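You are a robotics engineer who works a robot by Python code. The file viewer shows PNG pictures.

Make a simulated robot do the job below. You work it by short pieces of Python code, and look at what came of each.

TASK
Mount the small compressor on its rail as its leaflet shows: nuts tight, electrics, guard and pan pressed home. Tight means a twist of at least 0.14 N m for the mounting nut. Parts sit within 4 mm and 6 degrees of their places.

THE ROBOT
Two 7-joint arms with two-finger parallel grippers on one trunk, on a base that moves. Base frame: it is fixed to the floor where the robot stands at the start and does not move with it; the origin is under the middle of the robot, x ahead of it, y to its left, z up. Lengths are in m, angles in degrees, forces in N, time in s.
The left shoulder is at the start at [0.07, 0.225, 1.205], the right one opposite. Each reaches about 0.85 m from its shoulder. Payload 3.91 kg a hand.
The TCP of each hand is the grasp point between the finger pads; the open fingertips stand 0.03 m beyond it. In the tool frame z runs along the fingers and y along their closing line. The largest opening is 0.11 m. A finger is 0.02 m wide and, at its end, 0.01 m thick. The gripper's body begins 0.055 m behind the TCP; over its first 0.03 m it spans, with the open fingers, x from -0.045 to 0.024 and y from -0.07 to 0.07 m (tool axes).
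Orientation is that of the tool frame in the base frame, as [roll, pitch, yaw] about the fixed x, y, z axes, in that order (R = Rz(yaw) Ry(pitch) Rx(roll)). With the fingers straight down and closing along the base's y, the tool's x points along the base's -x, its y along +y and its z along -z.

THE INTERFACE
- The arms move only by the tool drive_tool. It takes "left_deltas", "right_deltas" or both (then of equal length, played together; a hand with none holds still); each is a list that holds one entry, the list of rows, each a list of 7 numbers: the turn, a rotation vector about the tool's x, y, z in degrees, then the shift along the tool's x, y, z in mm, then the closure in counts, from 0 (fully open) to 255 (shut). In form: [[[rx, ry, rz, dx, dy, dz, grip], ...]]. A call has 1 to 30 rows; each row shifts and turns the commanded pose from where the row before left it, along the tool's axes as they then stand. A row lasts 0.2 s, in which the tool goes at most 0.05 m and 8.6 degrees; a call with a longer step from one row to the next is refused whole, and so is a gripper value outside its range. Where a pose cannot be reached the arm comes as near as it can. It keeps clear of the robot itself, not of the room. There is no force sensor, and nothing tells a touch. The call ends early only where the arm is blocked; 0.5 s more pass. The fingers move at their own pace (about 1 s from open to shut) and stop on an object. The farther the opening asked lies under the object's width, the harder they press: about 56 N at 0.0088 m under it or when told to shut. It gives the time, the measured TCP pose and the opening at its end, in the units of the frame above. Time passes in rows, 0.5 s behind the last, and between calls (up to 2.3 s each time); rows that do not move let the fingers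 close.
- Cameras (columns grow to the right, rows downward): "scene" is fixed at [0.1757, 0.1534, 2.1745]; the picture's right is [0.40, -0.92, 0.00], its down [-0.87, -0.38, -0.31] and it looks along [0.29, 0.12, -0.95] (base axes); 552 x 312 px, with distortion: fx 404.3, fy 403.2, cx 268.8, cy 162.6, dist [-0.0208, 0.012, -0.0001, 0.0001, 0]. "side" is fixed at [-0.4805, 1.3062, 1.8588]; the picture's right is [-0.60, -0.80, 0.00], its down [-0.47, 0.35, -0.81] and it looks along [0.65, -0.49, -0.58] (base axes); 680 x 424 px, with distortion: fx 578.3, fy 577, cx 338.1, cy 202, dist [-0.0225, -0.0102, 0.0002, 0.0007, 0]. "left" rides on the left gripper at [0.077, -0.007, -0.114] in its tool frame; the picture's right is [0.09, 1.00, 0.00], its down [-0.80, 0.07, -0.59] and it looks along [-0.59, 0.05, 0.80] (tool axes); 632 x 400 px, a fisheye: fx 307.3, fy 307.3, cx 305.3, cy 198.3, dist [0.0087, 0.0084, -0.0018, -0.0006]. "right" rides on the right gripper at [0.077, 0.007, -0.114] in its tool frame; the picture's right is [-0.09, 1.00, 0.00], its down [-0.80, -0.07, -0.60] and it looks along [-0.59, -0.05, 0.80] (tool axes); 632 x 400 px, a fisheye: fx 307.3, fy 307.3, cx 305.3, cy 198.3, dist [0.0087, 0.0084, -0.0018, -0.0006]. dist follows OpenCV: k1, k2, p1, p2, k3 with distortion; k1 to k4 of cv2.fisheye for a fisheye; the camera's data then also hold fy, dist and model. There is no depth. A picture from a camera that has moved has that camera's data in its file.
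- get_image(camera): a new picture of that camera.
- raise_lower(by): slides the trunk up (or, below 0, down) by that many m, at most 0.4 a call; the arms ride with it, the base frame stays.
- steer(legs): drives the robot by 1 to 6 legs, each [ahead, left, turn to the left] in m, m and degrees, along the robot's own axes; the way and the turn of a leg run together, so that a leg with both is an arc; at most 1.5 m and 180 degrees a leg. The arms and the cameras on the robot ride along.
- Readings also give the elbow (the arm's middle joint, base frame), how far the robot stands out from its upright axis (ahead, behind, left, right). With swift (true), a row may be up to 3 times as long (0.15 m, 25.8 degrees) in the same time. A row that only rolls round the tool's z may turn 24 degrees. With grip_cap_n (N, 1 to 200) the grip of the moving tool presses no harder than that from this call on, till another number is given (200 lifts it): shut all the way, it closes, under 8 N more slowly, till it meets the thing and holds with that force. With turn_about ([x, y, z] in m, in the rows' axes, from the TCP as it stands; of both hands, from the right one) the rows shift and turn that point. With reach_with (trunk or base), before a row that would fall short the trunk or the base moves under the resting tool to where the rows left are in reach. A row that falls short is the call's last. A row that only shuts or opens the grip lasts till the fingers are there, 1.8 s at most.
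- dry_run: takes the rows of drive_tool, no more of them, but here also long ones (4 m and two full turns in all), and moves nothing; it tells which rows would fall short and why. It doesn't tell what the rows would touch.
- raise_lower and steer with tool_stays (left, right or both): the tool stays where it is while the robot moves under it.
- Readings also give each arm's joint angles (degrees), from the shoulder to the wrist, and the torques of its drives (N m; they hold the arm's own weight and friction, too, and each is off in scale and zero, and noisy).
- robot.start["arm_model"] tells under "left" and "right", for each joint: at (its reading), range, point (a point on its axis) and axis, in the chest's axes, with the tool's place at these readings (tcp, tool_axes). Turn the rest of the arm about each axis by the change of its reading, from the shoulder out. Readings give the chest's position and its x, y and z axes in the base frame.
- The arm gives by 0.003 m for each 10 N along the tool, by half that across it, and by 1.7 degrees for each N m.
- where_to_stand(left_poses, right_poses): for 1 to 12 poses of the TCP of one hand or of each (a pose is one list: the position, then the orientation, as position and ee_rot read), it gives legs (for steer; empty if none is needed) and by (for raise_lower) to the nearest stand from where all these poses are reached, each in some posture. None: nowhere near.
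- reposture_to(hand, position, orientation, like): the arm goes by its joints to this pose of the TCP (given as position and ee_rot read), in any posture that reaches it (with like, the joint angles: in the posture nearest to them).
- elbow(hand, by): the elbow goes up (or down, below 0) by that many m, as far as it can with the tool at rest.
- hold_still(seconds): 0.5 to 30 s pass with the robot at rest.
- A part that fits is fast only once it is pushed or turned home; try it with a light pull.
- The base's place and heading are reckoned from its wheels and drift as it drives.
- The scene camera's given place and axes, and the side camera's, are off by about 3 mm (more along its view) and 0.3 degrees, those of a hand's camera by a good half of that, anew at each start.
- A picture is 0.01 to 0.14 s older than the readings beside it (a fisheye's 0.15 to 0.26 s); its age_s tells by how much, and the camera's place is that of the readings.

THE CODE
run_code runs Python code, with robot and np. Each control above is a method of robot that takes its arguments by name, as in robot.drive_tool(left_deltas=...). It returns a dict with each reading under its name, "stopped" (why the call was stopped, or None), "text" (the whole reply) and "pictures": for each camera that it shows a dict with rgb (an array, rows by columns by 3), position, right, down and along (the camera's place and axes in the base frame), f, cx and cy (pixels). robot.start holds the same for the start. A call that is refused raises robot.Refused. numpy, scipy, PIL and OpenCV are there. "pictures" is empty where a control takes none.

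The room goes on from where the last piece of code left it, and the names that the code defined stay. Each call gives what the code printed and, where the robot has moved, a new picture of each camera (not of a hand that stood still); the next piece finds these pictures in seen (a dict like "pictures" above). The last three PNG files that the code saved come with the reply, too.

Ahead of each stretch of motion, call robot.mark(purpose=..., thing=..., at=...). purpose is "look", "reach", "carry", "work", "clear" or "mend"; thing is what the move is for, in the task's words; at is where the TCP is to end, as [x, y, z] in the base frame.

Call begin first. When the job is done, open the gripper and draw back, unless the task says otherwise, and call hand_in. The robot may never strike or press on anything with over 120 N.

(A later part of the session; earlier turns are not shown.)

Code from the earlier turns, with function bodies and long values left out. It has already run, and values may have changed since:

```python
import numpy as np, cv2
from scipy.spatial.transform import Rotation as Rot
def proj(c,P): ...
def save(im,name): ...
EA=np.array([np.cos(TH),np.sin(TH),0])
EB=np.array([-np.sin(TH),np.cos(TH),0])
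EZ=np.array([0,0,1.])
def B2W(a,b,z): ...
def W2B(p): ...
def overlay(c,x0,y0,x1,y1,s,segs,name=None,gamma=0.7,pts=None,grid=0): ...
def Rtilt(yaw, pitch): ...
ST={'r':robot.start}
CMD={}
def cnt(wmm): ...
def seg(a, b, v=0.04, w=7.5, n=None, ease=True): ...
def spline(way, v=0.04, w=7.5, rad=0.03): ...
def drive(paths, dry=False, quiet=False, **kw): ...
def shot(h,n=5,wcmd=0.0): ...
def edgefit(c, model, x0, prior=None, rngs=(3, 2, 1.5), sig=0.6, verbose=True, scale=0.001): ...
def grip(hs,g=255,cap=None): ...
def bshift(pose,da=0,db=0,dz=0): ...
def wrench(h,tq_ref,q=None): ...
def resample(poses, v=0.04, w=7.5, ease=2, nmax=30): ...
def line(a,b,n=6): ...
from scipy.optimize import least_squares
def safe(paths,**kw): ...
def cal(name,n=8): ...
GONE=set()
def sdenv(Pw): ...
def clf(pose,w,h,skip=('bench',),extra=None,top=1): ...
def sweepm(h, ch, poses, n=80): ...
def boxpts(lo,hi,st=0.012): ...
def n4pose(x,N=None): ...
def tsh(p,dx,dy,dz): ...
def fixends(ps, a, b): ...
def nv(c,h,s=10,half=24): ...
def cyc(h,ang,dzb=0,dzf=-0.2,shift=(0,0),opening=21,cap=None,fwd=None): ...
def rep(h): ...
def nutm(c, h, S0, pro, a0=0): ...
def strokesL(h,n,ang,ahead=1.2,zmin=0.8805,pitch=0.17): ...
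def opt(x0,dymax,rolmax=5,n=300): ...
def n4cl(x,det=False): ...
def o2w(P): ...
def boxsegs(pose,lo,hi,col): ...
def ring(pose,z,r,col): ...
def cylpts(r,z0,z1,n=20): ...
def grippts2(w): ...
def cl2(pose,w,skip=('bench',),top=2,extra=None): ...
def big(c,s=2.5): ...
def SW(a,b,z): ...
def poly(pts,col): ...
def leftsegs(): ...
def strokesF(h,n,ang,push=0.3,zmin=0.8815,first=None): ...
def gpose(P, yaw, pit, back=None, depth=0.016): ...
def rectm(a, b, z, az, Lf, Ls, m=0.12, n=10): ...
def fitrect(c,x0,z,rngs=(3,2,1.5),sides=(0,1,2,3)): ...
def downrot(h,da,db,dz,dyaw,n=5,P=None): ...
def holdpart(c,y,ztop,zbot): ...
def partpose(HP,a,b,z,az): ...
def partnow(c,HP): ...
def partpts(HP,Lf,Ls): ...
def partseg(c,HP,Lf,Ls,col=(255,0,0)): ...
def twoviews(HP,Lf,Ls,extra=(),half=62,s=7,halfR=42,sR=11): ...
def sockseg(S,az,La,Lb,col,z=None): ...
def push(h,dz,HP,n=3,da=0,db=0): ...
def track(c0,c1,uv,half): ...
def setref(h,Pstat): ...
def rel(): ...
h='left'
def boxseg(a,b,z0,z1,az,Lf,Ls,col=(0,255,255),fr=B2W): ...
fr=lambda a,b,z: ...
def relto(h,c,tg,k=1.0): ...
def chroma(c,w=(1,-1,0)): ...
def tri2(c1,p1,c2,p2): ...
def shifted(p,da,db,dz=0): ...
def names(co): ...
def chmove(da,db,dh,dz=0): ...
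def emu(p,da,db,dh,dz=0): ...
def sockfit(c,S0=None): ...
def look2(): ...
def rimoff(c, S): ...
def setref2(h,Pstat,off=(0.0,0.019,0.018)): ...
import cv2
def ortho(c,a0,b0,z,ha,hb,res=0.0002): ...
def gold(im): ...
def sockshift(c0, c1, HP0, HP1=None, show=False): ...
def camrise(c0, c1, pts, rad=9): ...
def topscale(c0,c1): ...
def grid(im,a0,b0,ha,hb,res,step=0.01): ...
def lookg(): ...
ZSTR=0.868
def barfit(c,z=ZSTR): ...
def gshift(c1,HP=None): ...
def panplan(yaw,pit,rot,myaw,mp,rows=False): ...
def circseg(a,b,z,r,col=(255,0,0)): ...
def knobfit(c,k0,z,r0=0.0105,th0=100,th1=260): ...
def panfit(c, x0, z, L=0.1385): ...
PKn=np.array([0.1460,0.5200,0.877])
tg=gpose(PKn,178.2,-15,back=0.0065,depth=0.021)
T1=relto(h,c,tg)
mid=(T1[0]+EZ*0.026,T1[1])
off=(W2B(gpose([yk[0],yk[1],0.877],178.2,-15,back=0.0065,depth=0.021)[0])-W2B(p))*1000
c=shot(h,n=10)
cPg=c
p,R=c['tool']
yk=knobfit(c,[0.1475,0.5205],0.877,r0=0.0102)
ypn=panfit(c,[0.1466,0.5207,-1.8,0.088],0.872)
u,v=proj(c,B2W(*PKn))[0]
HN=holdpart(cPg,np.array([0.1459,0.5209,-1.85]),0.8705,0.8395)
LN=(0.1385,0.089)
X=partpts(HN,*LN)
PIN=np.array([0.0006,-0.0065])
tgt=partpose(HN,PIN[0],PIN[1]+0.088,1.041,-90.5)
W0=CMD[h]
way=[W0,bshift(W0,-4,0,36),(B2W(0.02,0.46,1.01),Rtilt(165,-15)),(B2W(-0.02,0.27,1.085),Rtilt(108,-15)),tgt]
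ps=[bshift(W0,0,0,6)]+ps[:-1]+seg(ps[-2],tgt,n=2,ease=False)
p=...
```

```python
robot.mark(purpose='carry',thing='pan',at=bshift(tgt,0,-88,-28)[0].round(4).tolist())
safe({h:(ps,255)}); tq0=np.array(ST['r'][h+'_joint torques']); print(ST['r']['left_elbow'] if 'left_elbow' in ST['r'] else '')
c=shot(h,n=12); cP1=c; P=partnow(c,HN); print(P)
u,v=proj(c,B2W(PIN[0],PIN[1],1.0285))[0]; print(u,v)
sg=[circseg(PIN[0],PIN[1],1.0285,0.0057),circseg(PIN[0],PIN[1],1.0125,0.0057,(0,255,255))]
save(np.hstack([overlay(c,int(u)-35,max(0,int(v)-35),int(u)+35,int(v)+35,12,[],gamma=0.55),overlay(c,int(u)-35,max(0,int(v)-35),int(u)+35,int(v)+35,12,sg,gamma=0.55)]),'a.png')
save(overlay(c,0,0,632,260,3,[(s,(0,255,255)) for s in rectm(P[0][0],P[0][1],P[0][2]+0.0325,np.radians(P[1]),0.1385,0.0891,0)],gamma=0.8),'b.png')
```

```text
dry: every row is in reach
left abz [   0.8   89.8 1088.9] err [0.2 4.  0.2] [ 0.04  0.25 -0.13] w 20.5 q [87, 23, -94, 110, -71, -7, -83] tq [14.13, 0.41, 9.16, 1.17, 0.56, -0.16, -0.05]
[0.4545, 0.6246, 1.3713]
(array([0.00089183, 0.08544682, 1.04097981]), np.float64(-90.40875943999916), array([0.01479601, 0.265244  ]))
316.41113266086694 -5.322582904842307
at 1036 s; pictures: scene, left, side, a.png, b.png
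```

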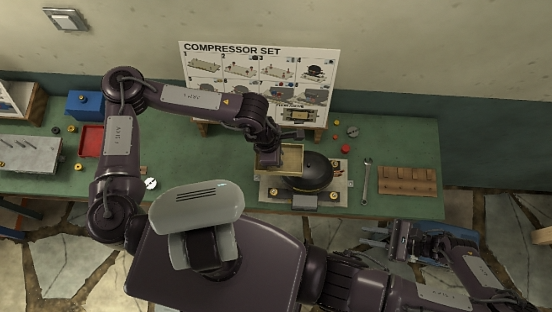

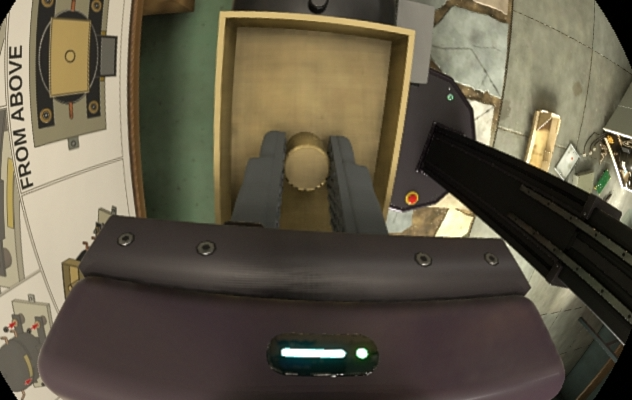

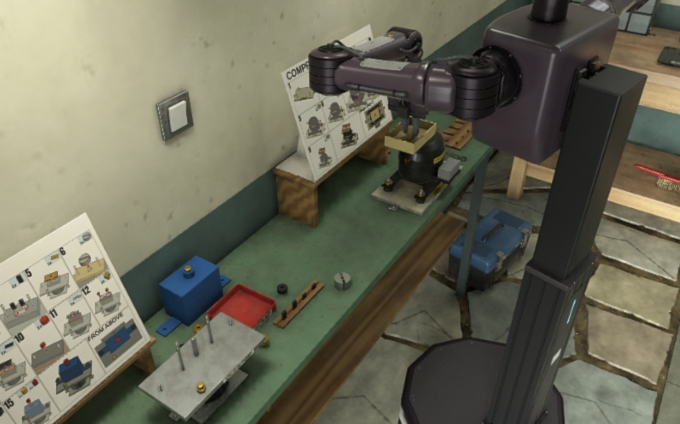

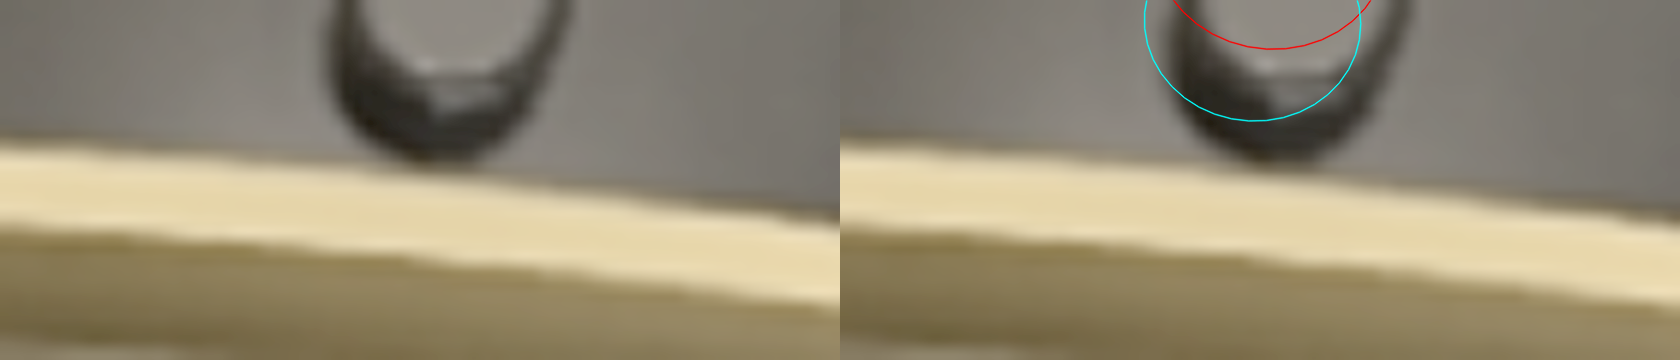

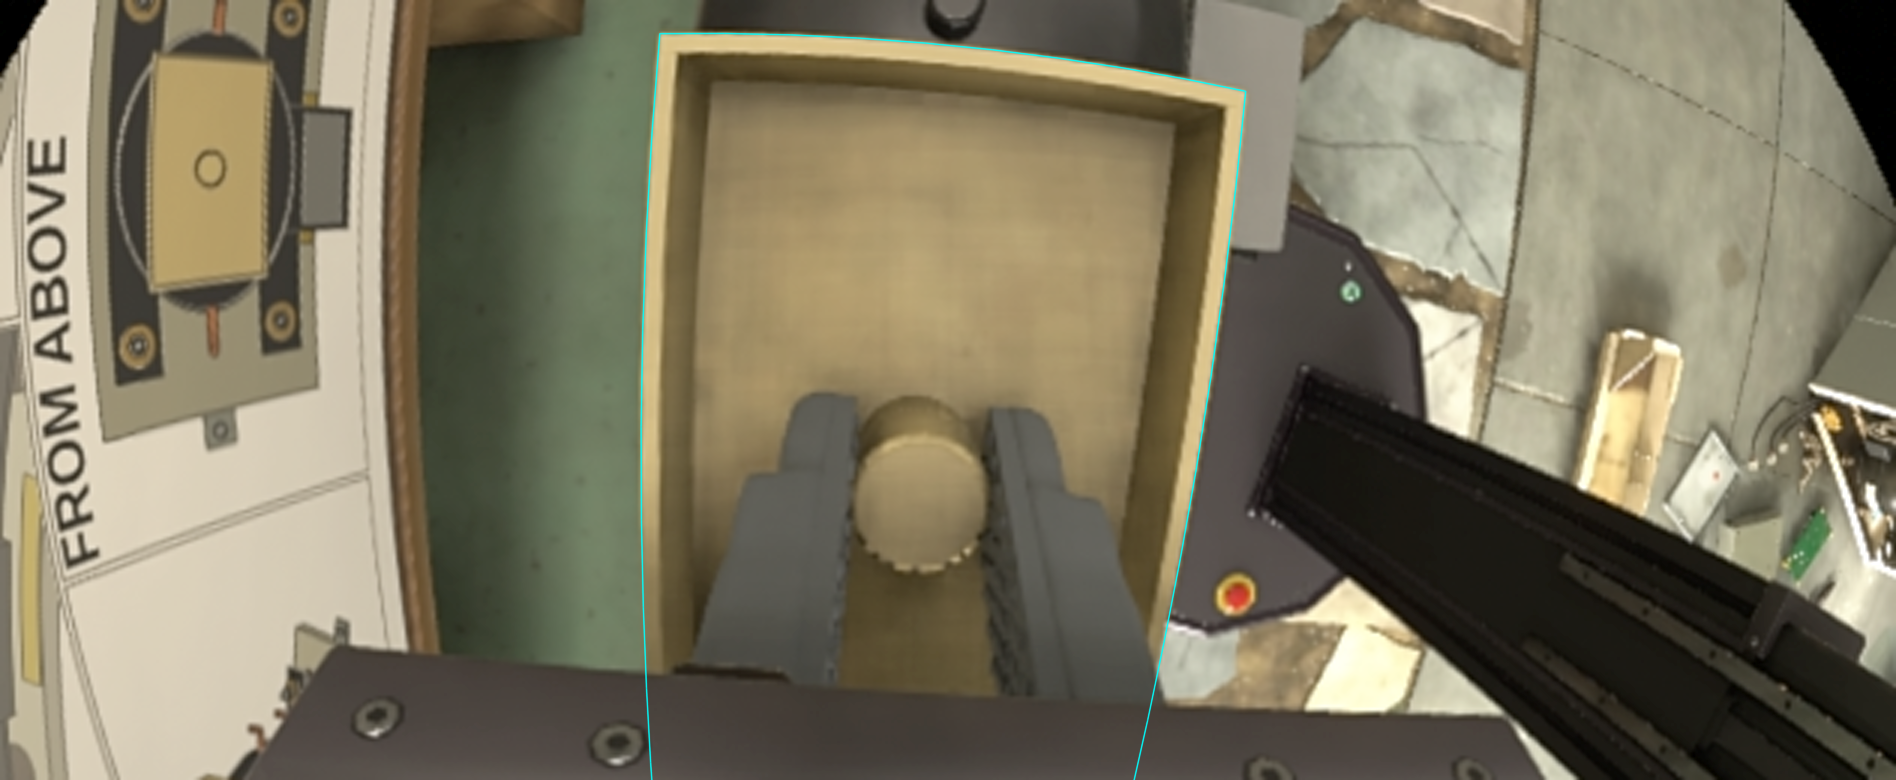

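```python
th=np.radians(np.linspace(25,155,26))
def pinm(y): return [np.array([B2W(y[0]+0.0057*np.cos(t),y[1]+0.0057*np.sin(t),1.0125) for t in np.radians(np.linspace(10,150,20))]),np.array([B2W(y[0]+0.0057*np.cos(t),y[1]+0.0057*np.sin(t),1.0285) for t in np.radians(np.linspace(20,100,10))])]
im=ortho(cP1,0,-0.004,1.0285,0.014,0.014,0.00004); im2=ortho(cP1,0,-0.004,1.0125,0.014,0.014,0.00004)
def dr(im,cx,cy,r):
    im=grid(im,0,-0.004,0.014,0.014,0.00004,0.005); cv2.circle(im,(int((0.010-cy)/0.00004),int((0.014-cx)/0.00004)),int(r/0.00004),(255,0,0),1); return im
save(np.hstack([dr(im,-0.0007,-0.0042,0.0057),dr(im2,-0.0007,-0.0042,0.0057)]),'a.png')
g=[(s,(0,255,255)) for s in rectm(-0.0932,-0.0056,0.9400,np.radians(-0.5),0.0364,0.0752,0)]
save(np.hstack([overlay(cP1,380,0,460,100,9,[],gamma=0.7),overlay(cP1,380,0,460,100,9,g,gamma=0.7)]),'b.png')
```

```text
at 1036 s; pictures: a.png, b.png
```

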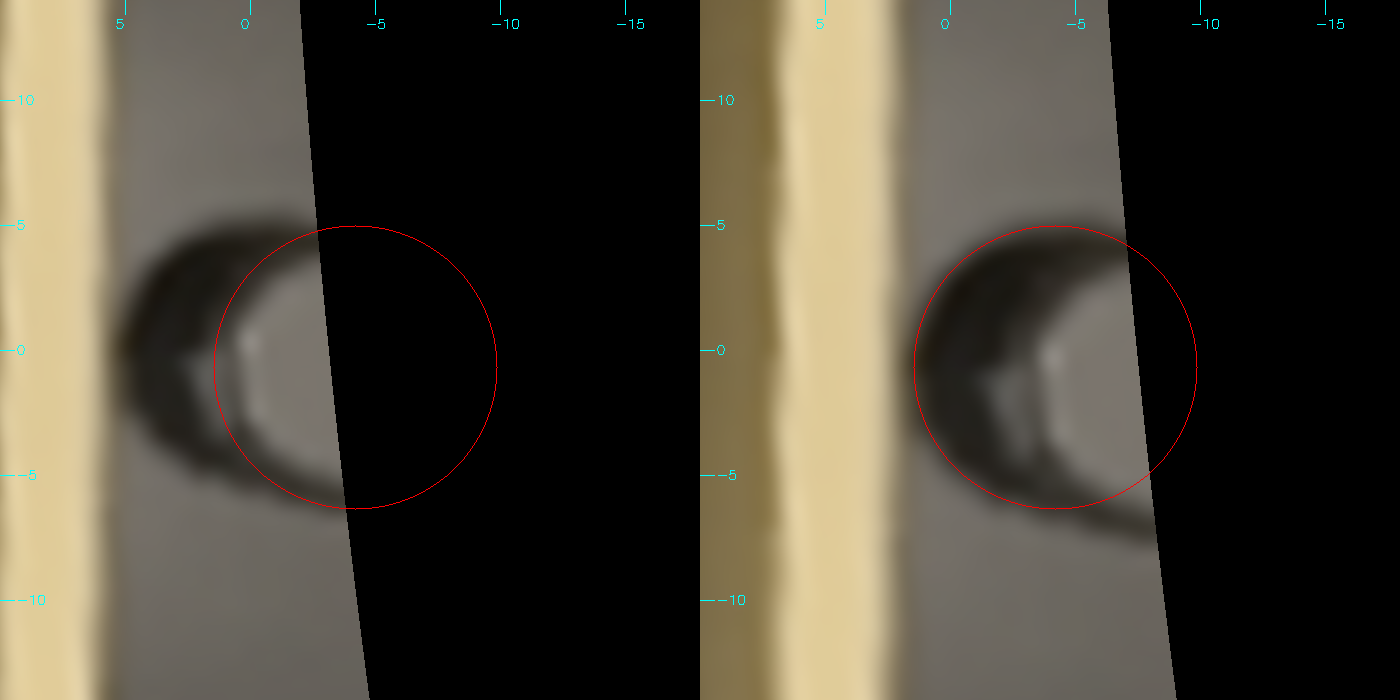

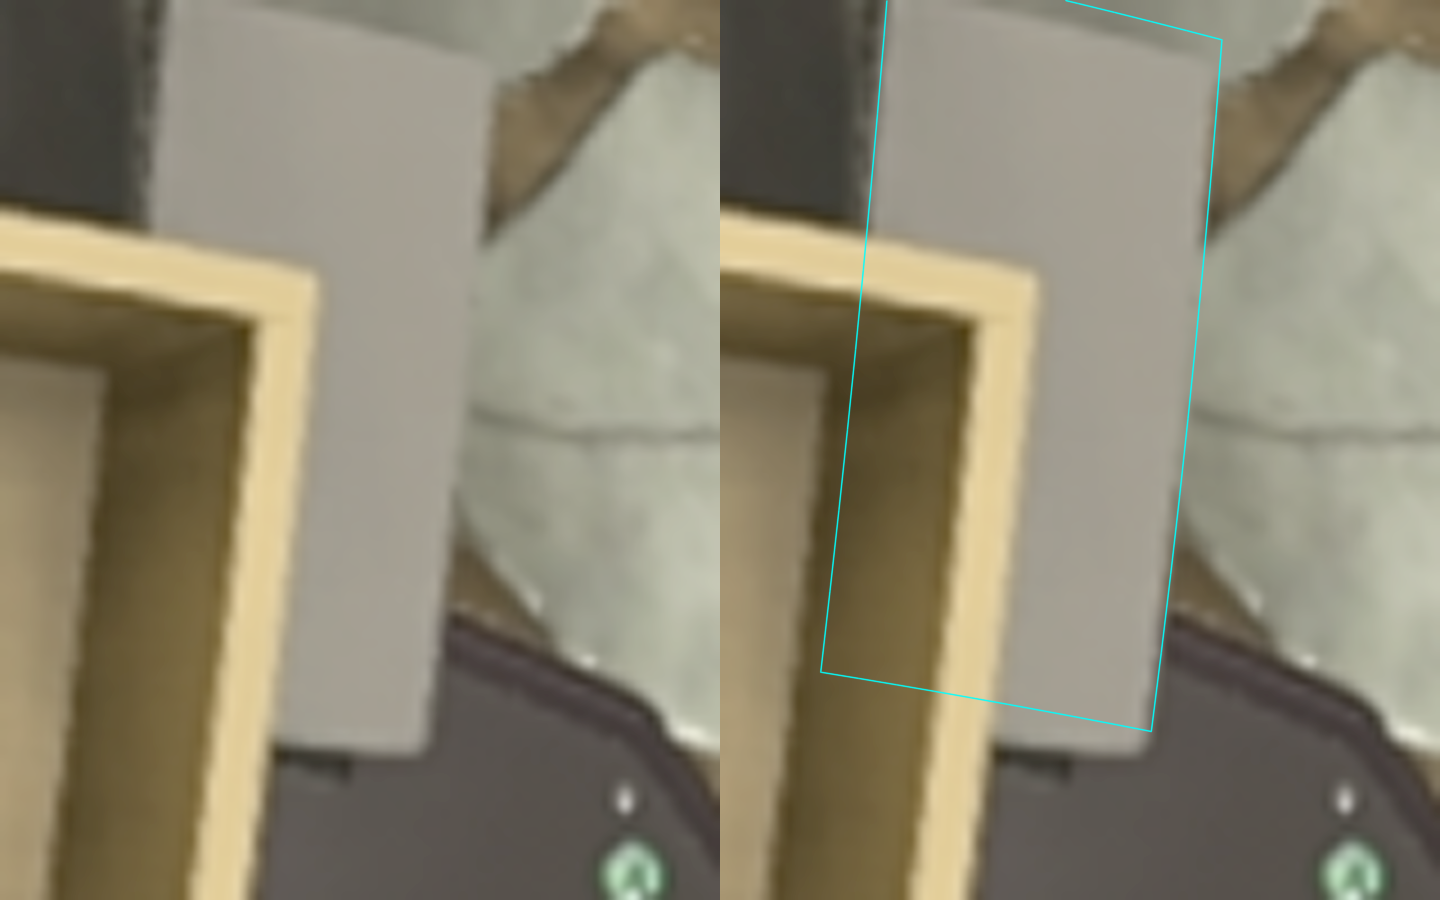

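```python
PIN=np.array([-0.0006,-0.0042]); P=partnow(cP1,HN)[0]; d=(np.r_[PIN,1.034]-P)*1000; print(d)
T1=bshift(CMD[h],*d); mid=bshift(CMD[h],d[0],d[1]*0.8,-2)
ps=resample(line(CMD[h],mid,6)+line(mid,T1,4)[1:],v=0.022,ease=2)
safe({h:(ps,255)}); tq0=np.array(ST['r'][h+'_joint torques'])
c=shot(h,n=12); cP2=c; print(partnow(c,HN))
g=[(s,(0,255,255)) for s in rectm(-0.0927,-0.0032,0.9400,np.radians(-0.5),0.0364,0.0752,0)]
save(np.hstack([overlay(c,370,60,470,200,7,[],gamma=0.7),overlay(c,370,60,470,200,7,g,gamma=0.7)]),'b.png')
```

```text
[ -1.49182741 -89.64681572  -6.97980563]
dry: every row is in reach
left abz [  -2.6   -1.4 1082.1] err [-1.7  2.5  0.4] [ 0.04  0.25 -0.13] w 20.5 q [87, 6, -95, 94, -70, -6, -82] tq [14.48, -0.43, 9.21, 0.98, 0.62, -0.26, 0.02]
(array([-0.00317149, -0.00570803,  1.0338733 ]), np.float64(-90.39878999562958), array([-0.02729764,  0.19830234]))
at 1038 s; pictures: scene, left, side, b.png
```

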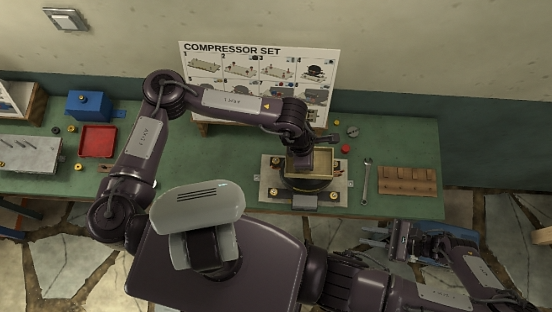

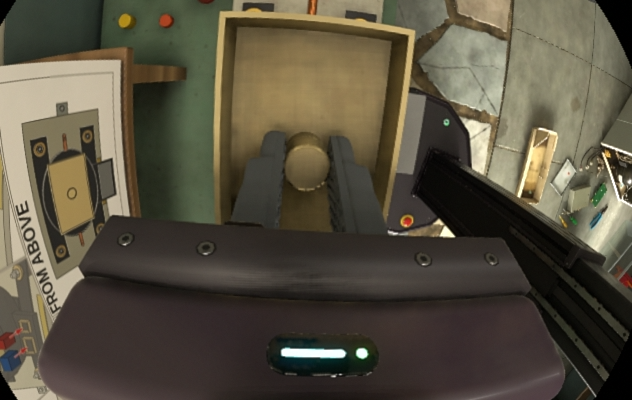

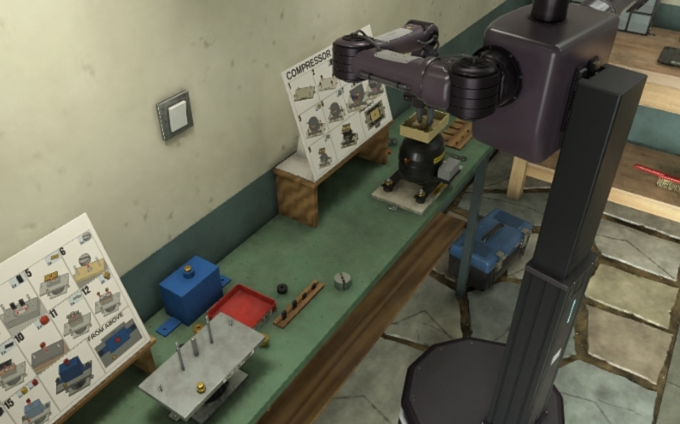

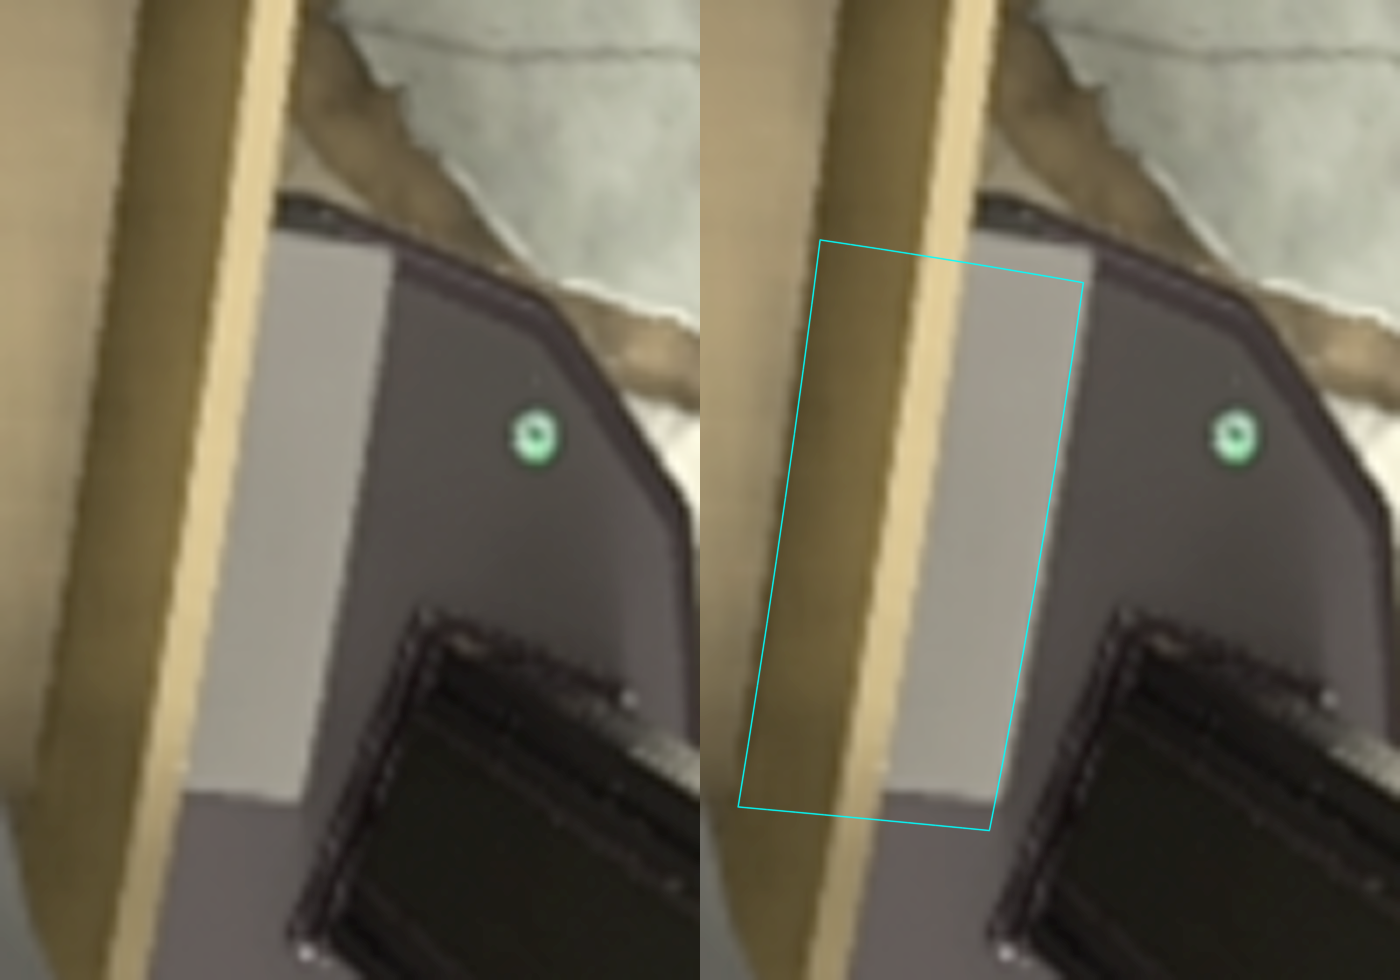

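```python
def guardedges(y,z=0.94):
    S=rectm(y[0],y[1],z,y[2]*20,0.0364,y[3],m=0.06,n=16); return [S[2],S[1][:6],S[3][:6]]
def guardfit(c,x0):
    y=np.array(edgefit(c,guardedges,[x0[0],x0[1],np.radians(-0.5)/20,0.0752],rngs=(3,2,1.5))); print('   guard',(y[[0,1,3]]*1000).round(2),'az %.2f'%np.degrees(y[2]*20)); return y
def floormatch(c0,c1):
    a0,b0,ha,hb,res=-0.85,-0.02,0.42,0.30,0.002
    g0=ortho(c0,a0,b0,0,ha,hb,res).mean(2).astype(np.float32); g1=ortho(c1,a0,b0,0,ha,hb,res).mean(2).astype(np.float32); out=[]; k=18; m=8
    for i in range(k+m,g0.shape[0]-k-m,20):
        for j in range(k+m,g0.shape[1]-k-m,20):
            t=g0[i-k:i+k+1,j-k:j+k+1]
            if t.min()<25: continue
            gy,gx=np.gradient(t); ev=np.linalg.eigvalsh([[np.mean(gx*gx),np.mean(gx*gy)],[np.mean(gx*gy),np.mean(gy*gy)]])
            if ev[0]<1.0: continue
            r=cv2.matchTemplate(g1[i-k-m:i+k+m+1,j-k-m:j+k+m+1],t,cv2.TM_CCOEFF_NORMED); ii,jj=np.unravel_index(r.argmax(),r.shape)
            if r.max()<0.93 or min(ii,jj)==0 or max(ii,jj)==2*m: continue
            sp=lambda x,y_,z:0.5*(x-z)/(x-2*y_+z); di=ii-m+sp(*r[ii-1:ii+2,jj]); dj=jj-m+sp(*r[ii,jj-1:jj+2])
            out.append([a0+ha-i*res,b0+hb-j*res,-di*res,-dj*res])
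    return np.array(out)
yG1=guardfit(cP1,[-0.0927,-0.0032])
def pinnow(c,x0):
    yG=guardfit(c,x0); F=floormatch(cP1,c); C=np.array(c['position'])
    W0_=np.vstack([[B2W(f[0],f[1],0) for f in F]]+[s[[0,-1]] for s in guardedges(yG1)]); W1_=np.vstack([[B2W(f[0]+f[2],f[1]+f[3],0) for f in F]]+[s[[0,-1]] for s in guardedges(yG)])
    U=proj(c,W1_); w=np.r_[np.ones(len(F)),np.ones(6)*2][:,None]
    T=lambda x,W:C+(W-C)@Rot.from_rotvec(x[3:]/200).as_matrix().T+x[:3]/1000
    r=least_squares(lambda x:((proj(c,T(x,W0_))-U)*w).ravel(),np.zeros(6),loss='soft_l1',f_scale=0.3)
    pin=W2B(T(r.x,B2W(PIN[0],PIN[1],1.0285)[None])[0]); P=partnow(c,HN)[0]; d=(pin-P)*1000
    print('   floor marks',len(F),'shift',(np.median(F[:,2:],0)*1000).round(1),'turn',np.degrees(r.x[3:]/200@np.c_[EA,EB,EZ]).round(2),'rms %.2f'%np.sqrt(np.mean(r.fun**2)),'pin top',(pin*1000).round(1),'go',d.round(2)); return d,yG
d,yG=pinnow(c,[-0.0944,-0.0071])
```

```text
fit rms px 0.24 used [16, 6, 6]
   guard [-92.55  -2.53  75.86] az -0.44
  fit rms px 0.15 used [16, 6, 6]
   guard [-93.66  -7.57  75.06] az -0.65
   floor marks 95 shift [ 0.7 -4.6] turn [-0.05 -0.04 -0.06] rms 0.36 pin top [  -2.8   -8.9 1026.1] go [ 0.39 -3.18 -7.72]
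at 1038 s; pictures: none, as the robot has not moved
```

```python
im=grid(ortho(c,0,-0.125,ZSTR,0.085,0.025,0.0001),0,-0.125,0.085,0.025,0.0001); save(np.ascontiguousarray(np.rot90(im)),'a.png')
def endfit(c):
    def mdl(y):
        azr=np.radians(-0.5); f=np.cos(azr)*EA+np.sin(azr)*EB; s=np.cross(EZ,f); C=B2W(y[0],y[1],ZSTR); u=np.linspace(0,1,8)[:,None]; out=[]
        for sg in(1,-1):
            Cc=C+f*sg*y[2]
            out.append(Cc-s*0.1214+f*(-0.014+0.028*u))
            for e in(1,-1): out.append(Cc+f*e*0.0172-s*(0.1175+0.003*u))
        return out
    y=np.array(edgefit(c,mdl,[-0.002,-0.009,0.0555],rngs=(3,2,1.5))); print('   from the bars',(y*1000).round(2)); return y
ye=endfit(c); print(partnow(c,HN)[0]*1000)
```

```text
fit rms px 0.23 used [8, 8, 8, 8, 8, 8]
   from the bars [-2.16 -7.64 55.29]
[  -3.17148802   -5.70803492 1033.87330164]
at 1038 s; pictures: a.png
```

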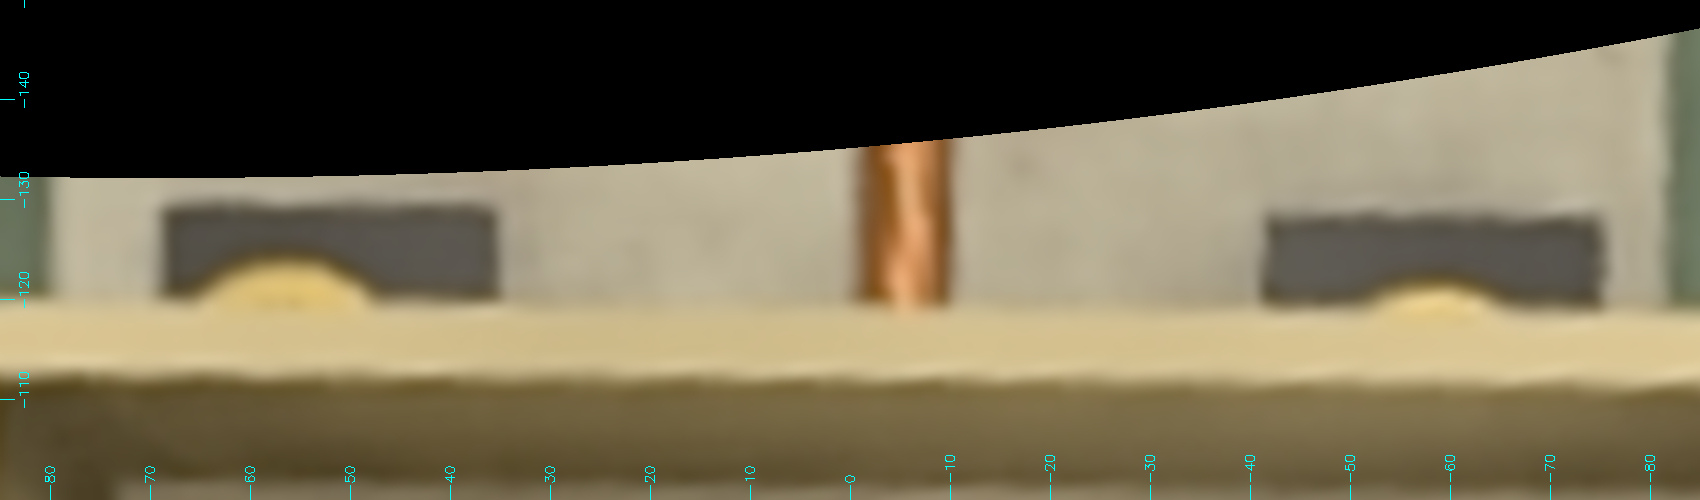

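```python
safe({h:(downrot(h,1.0,-2.6,-3.0,0,n=3),255)})
c=shot(h,n=12); print(partnow(c,HN)[0]*1000,wrench(h,tq0).round(1)); d,yG=pinnow(c,yG); ye=endfit(c)
```

```text
dry: every row is in reach
left abz [  -0.7   -4.2 1077.8] err [-0.8  2.3 -0.9] [ 0.04  0.25 -0.13] w 20.5 q [86, 5, -95, 92, -70, -6, -83] tq [14.7, -0.62, 9.2, 0.61, 0.65, -0.14, -0.06]
[  -0.34134064   -8.79567985 1030.68242945] [ 0.4 -0.7 -0.3]
  fit rms px 0.16 used [16, 6, 6]
   guard [-92.13  -6.35  75.25] az -0.37
   floor marks 92 shift [ 1.5 -3.4] turn [-0.04 -0.02 -0.07] rms 0.43 pin top [  -0.9   -7.9 1026.8] go [-0.6   0.94 -3.89]
  fit rms px 0.16 used [8, 8, 8, 8, 8, 8]
   from the bars [-0.64 -6.26 55.2 ]
at 1039 s; pictures: scene, left, side
```

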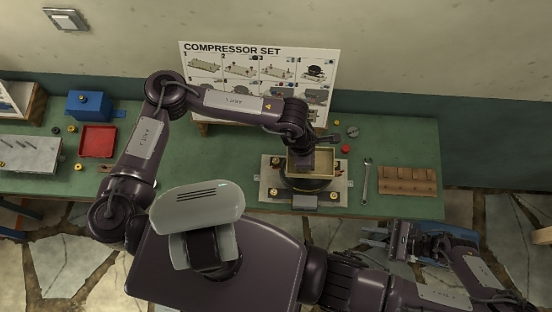

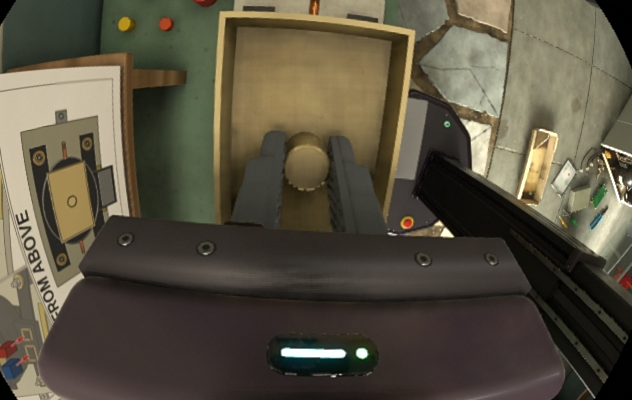

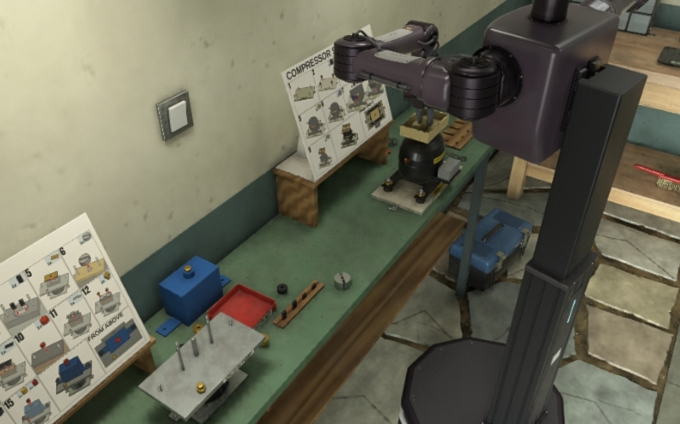

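```python
tq0=np.array(ST['r'][h+'_joint torques'])
robot.mark(purpose='work',thing='pan',at=bshift(CMD[h],-0.2,1.2,-18)[0].round(4).tolist())
safe({h:([bshift(CMD[h],-0.2,1.2,-0.2)]+[bshift(CMD[h],-0.2,1.2,-z) for z in(1.5,3.5,5.5,6.5)],255)})
c=shot(h,n=12); print(partnow(c,HN),wrench(h,tq0).round(1)); d,yG=pinnow(c,yG); ye=endfit(c)
```

```text
dry: every row is in reach
left abz [  -1.9   -3.1 1071.5] err [-1.8  2.2 -0.7] [ 0.04  0.25 -0.13] w 20.5 q [86, 6, -96, 92, -69, -7, -83] tq [14.56, 0.04, 9.34, 1.2, 0.6, -0.24, -0.02]
(array([-0.00147608, -0.00789162,  1.02325661]), np.float64(-90.42440538780983), array([-0.0170614 ,  0.29285081])) [-0.6  1.8  1.3]
  fit rms px 0.15 used [16, 6, 6]
   guard [-92.26  -6.59  74.78] az -0.39
   floor marks 96 shift [ 1.7 -4.3] turn [-0.05 -0.02 -0.01] rms 0.31 pin top [  -1.7   -7.7 1025.4] go [-0.22  0.17  2.1 ]
  fit rms px 0.24 used [8, 8, 8, 8, 8, 8]
   from the bars [-1.24 -6.17 54.95]
at 1040 s; pictures: scene, left, side
```

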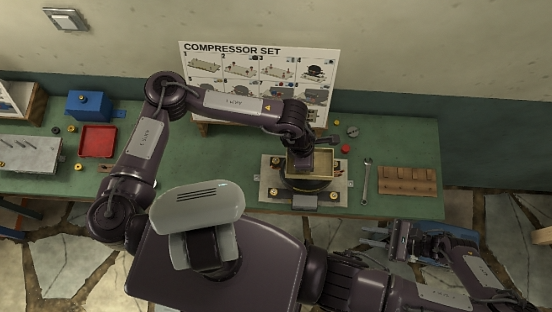

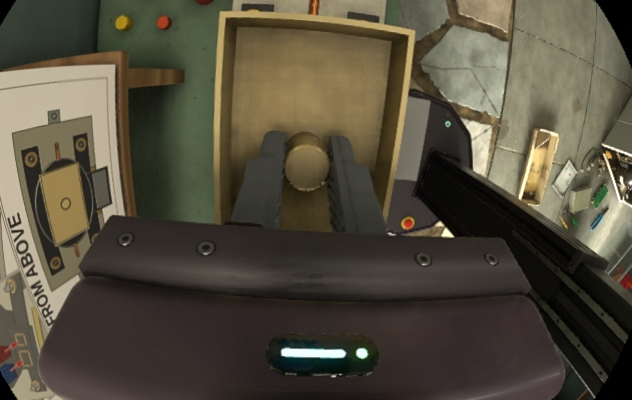

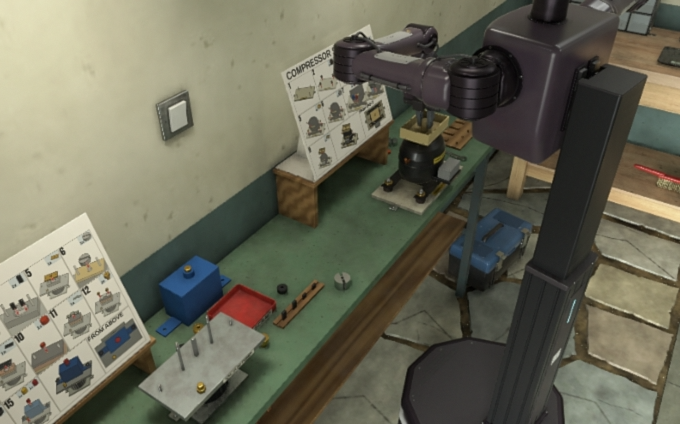

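```python
c=push(h,-6,HN,n=3)
F=wrench(h,tq0)
if F[2]>-5:
    c=push(h,-7,HN,n=3)
c=shot(h,n=12); d,yG=pinnow(c,yG)
```

```text
dry: every row is in reach
left abz [  -0.9   -2.8 1065.7] err [-0.8  2.4 -0.5] [ 0.04  0.25 -0.13] w 20.5 q [85, 6, -96, 92, -69, -7, -83] tq [14.49, -0.72, 9.21, 0.78, 0.67, -0.24, -0.08]
    part [  -1.3   -7.2 1018.6] aim z 1018.5 az -90.4 tilt [-0.   0.2] F [-0.3 -0.1 -0.2]
dry: every row is in reach
left abz [  -1.4   -2.7 1061.3] err [-1.2  2.6  2.1] [-0.18  0.15 -0.03] w 20.5 q [85, 5, -97, 91, -68, -7, -84] tq [12.58, -0.88, 7.39, 0.52, 0.55, -0.01, -0.07]
    part [  -1.6   -6.4 1014.4] aim z 1011.5 az -90.5 tilt [0.1 0.1] F [-0.3 -1.1 -6. ]
  fit rms px 0.13 used [16, 6, 6]
   guard [-94.04  -4.8   75.47] az -0.41
   floor marks 92 shift [-2.7 -1.5] turn [-0.03  0.05 -0.12] rms 0.37 pin top [  -2.4   -6.5 1027.6] go [-0.81 -0.09 13.2 ]
at 1042 s; pictures: scene, left, side
```

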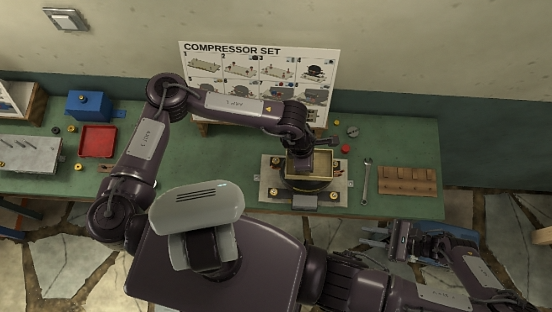

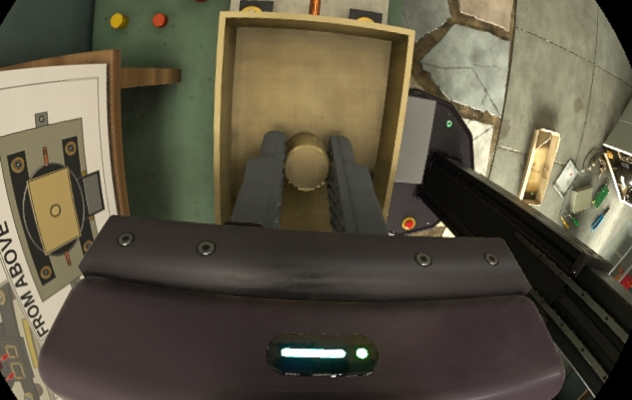

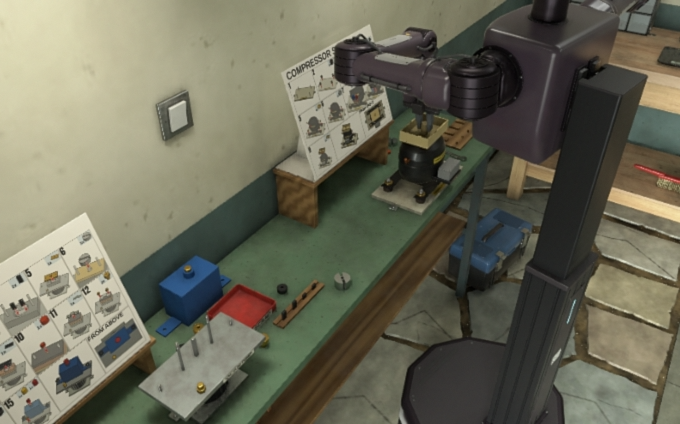

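```python
c=push(h,-4,HN,n=2); c=push(h,-7.5,HN,n=3)
c=shot(h,n=12); d,yG=pinnow(c,yG); P=partnow(c,HN); ypn=panfit2=None
cs=cal('side'); u,v=proj(cs,B2W(0,-0.006,1.02))[0]; save(overlay(cs,int(u)-45,int(v)-40,int(u)+45,int(v)+45,11,[],gamma=0.7),'a.png')
print(np.abs(c['rgb'][15:200,225:400].astype(float)-cP2['rgb'][15:200,225:400]).mean())
save(overlay(c,200,0,430,230,4,[(s,(0,255,255)) for s in rectm(P[0][0],P[0][1],P[0][2]+0.0325,np.radians(P[1]),0.1385,0.0891,0)],gamma=0.8),'b.png')
```

```text
dry: every row is in reach
left abz [  -1.3   -2.7 1061.3] err [-1.1  2.6  6.1] [-0.18  0.15 -0.03] w 20.5 q [85, 5, -97, 91, -68, -7, -84] tq [10.03, -0.58, 4.0, -0.31, 0.45, -0.58, -0.09]
    part [  -1.5   -6.4 1014.4] aim z 1007.5 az -90.5 tilt [0.1 0.1] F [  1.5  -3.3 -16.2]
dry: every row is in reach
left abz [  -1.3   -2.7 1061.3] err [-1.1  2.6 13.6] [-0.18  0.15 -0.03] w 20.5 q [85, 5, -97, 90, -68, -7, -84] tq [5.3, -0.83, -0.66, -0.97, 0.04, -0.52, -0.13]
    part [  -1.5   -6.5 1014.4] aim z 1000.0 az -90.5 tilt [0.1 0.1] F [  1.9  -5.8 -30.8]
  fit rms px 0.11 used [16, 6, 6]
   guard [-93.98  -4.85  75.6 ] az -0.43
   floor marks 93 shift [-2.6 -1.3] turn [-0.03  0.04 -0.14] rms 0.33 pin top [  -2.1   -6.7 1028. ] go [-0.63 -0.22 13.63]
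2.7359176319176317
at 1044 s; pictures: scene, side, a.png, b.png
```

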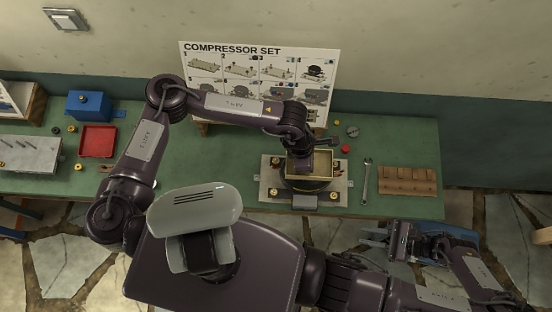

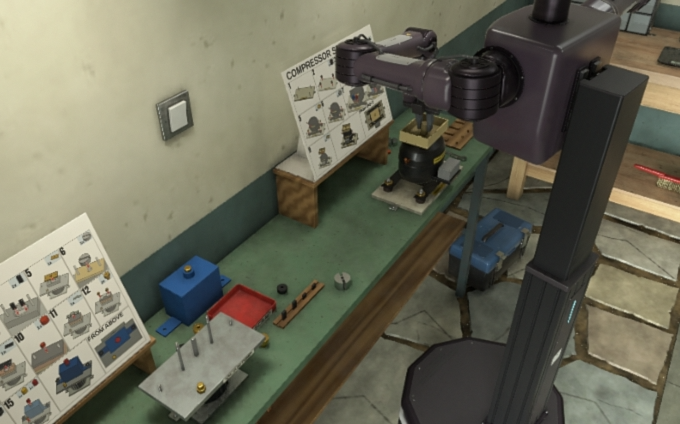

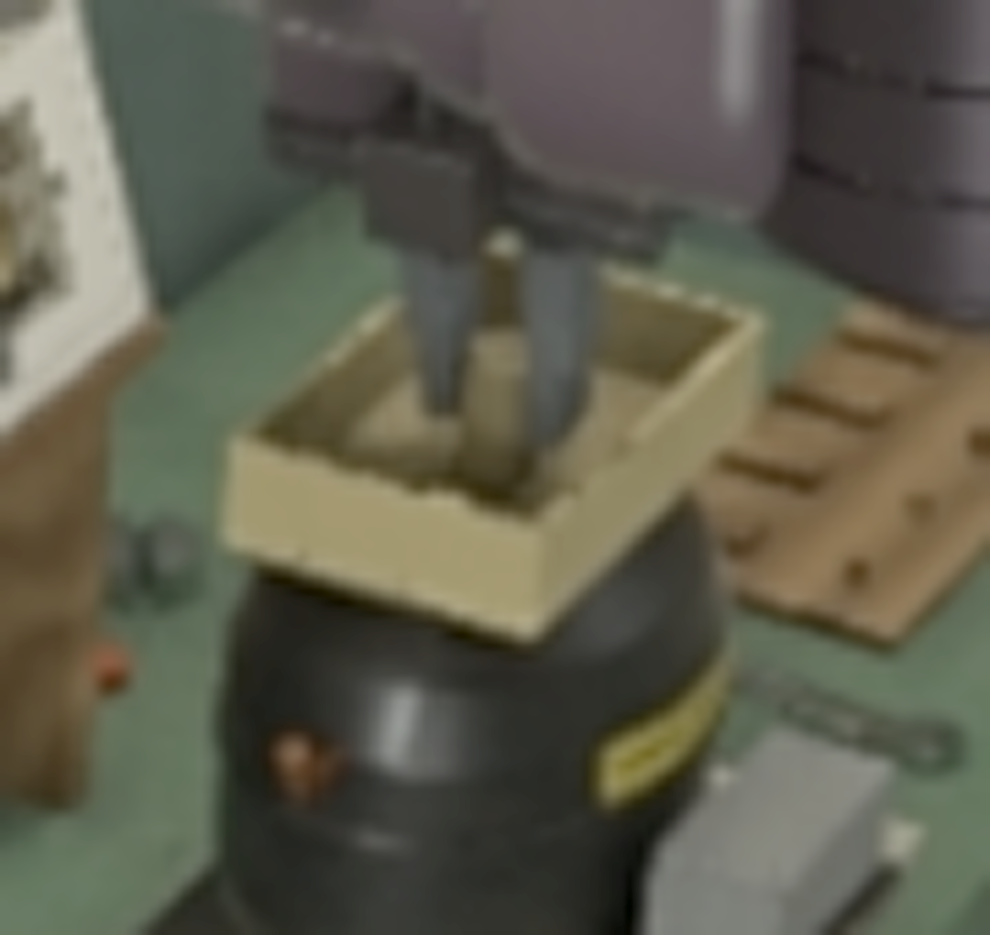

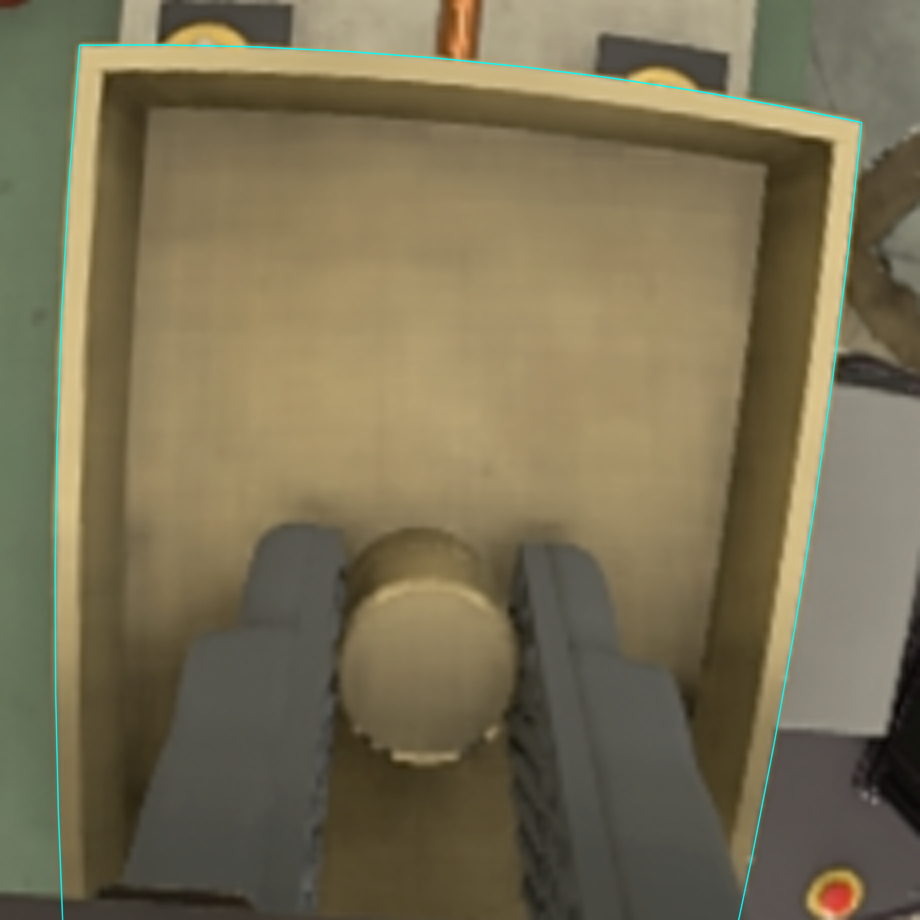

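```python
c=push(h,13.2,HN,n=4)
c_before=shot(h,n=12); d,yG=pinnow(c_before,yG)
safe({h:([CMD[h]]*4+[bshift(CMD[h],0,0,3.2*(i+1)/5) for i in range(5)],255)},grip_cap_n=1.0)
c=shot(h,n=12); print(partnow(c,HN),wrench(h,tq0).round(1)); d,yG=pinnow(c,yG)
def panin(c):
    P=partnow(c,HN); z=P[0][2]+0.0325; cc=c
    y=np.array(edgefit(cc,lambda y:[rectm(y[0],y[1],z,y[2]*10,0.1385,y[3],m=0.05,n=20)[i][sl] for i,sl in((0,slice(None)),(1,slice(11,None)),(3,slice(11,None)))],[P[0][0],P[0][1],np.radians(P[1])/10,0.0891],rngs=(2,1.5))); print('   pan in hand',((y[:2]-P[0][:2])*1000).round(2),'width %.2f az %.2f'%(y[3]*1000,np.degrees(y[2]*10)))
panin(c_before); panin(c)
```

```text
dry: every row is in reach
left abz [  -1.3   -2.8 1061.3] err [-1.2  2.5  0.4] [-0.18  0.15 -0.03] w 20.5 q [85, 5, -96, 92, -68, -7, -84] tq [14.9, -0.19, 9.26, 1.03, 0.72, -0.41, -0.01]
    part [  -1.5   -6.6 1014.4] aim z 1013.2 az -90.5 tilt [0.1 0.1] F [-0.1  1.1  1.1]
  fit rms px 0.12 used [16, 6, 6]
   guard [-93.99  -4.93  75.63] az -0.44
   floor marks 92 shift [-2.7 -1.3] turn [-0.02  0.05 -0.14] rms 0.39 pin top [  -2.1   -6.8 1028.1] go [-0.6  -0.22 13.65]
dry: every row is in reach
left abz [  -0.9   -4.2 1062.3] err [-0.7  1.1 -1.8] [-0.18  0.05 -0.03] w 21.5 q [85, 5, -96, 92, -69, -7, -84] tq [16.51, -1.33, 11.09, 1.44, 1.36, -0.16, -0.01]
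(array([-0.00172177, -0.00732278,  1.01495354]), np.float64(-90.50181636614673), array([ 0.09423368, -0.01943355])) [-1.1 -0.3  5.6]
  fit rms px 0.18 used [16, 6, 6]
   guard [-94.22  -5.85  75.53] az -0.42
   floor marks 90 shift [-4.6 -3.1] turn [-0.05  0.12 -0.1 ] rms 0.40 pin top [  -2.4   -7.5 1027.5] go [-0.7  -0.18 12.56]
  fit rms px 0.19 used [19, 9, 9]
   pan in hand [0.04 0.03] width 89.07 az -90.49
  fit rms px 0.19 used [19, 9, 9]
   pan in hand [0.02 0.35] width 88.54 az -90.42
at 1047 s; pictures: scene, side
```

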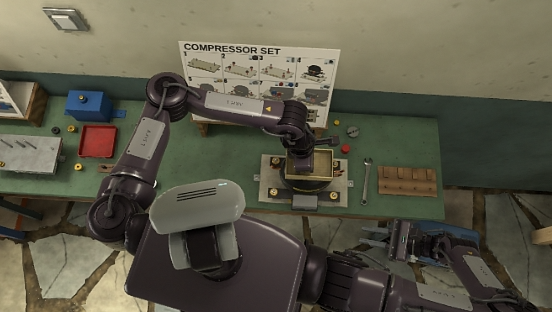

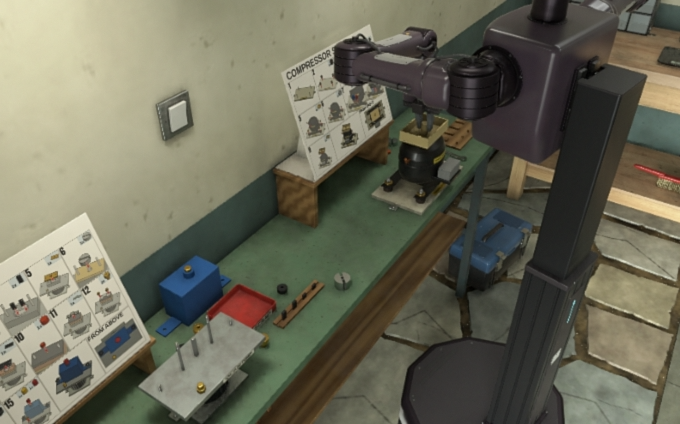

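```python
end=(B2W(-0.05,0.27,1.16),Rtilt(100,-42))
robot.mark(purpose='clear',thing='pan',at=end[0].round(4).tolist())
grip([h],cnt(36),cap=200)
W0=CMD[h]; way=[bshift(W0,0,0,8),bshift(W0,0,4,58),(B2W(-0.02,0.12,1.15),Rtilt(93,-26)),end]
ps=[way[0]]+spline(way,v=0.036,rad=0.02); ps=ps[:-1]+seg(ps[-2],end,n=2,ease=False)
ws=np.clip(36+(np.arange(len(ps))-3)*14,36,110)
for p,w in zip(ps,ws): print((W2B(p[0])*1000).round(),w,cl2(p,w/1000,top=1))
r=drive({h:(ps,[cnt(w) for w in ws])},dry=True,quiet=True)
c=shot(h,n=8); panin(c)
```

```text
left abz [  -0.4   -3.8 1063. ] err [-0.3  1.5 -1.1] [-0.16  0.35 -0.13] w 35.6 q [85, 6, -96, 92, -68, -7, -84] tq [14.21, -0.23, 8.84, 1.07, 0.5, -0.16, -0.03]
[  -0.   -5. 1072.] 36 [(18.7, 'pin', 'tip')]
[  -0.   -4. 1086.] 36 [(30.9, 'pin', 'tip')]
[  -1.    2. 1116.] 36 [(60.0, 'pin', 'tip')]
[  -5.   29. 1129.] 36 [(78.2, 'pin', 'tip')]
[ -10.   61. 1136.] 50 [(97.4, 'pin', 'tip')]
[ -16.   93. 1144.] 64 [(116.0, 'shell', 'tip')]
[ -21.  125. 1150.] 78 [(132.9, 'tubes', 'tip')]
[ -28.  158. 1153.] 92 [(135.0, 'leaflet', 'tip')]
[ -34.  191. 1155.] 106 [(135.2, 'leaflet', 'tip')]
[ -41.  224. 1157.] 110 [(140.3, 'leaflet', 'tip')]
[ -47.  256. 1159.] 110 [(147.0, 'leaflet', 'tip')]
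[ -49.  263. 1160.] 110 [(148.5, 'leaflet', 'tip')]
[ -50.  270. 1160.] 110 [(149.9, 'leaflet', 'tip')]
dry: left hand would fall short: row 10, 11, 12 (row 10: joint 4 at its end (1 is at the shoulder); short by 0.021 m and 2.0 degrees; the last pose is in reach with the trunk moved by -0.25 m; with reach_with the robot looks for a place from which the rows are in reach)
  fit rms px 0.23 used [4, 9, 5]
   pan in hand [-17.81  -0.52] width 123.42 az -90.45
at 1048 s; pictures: scene, left, side
```

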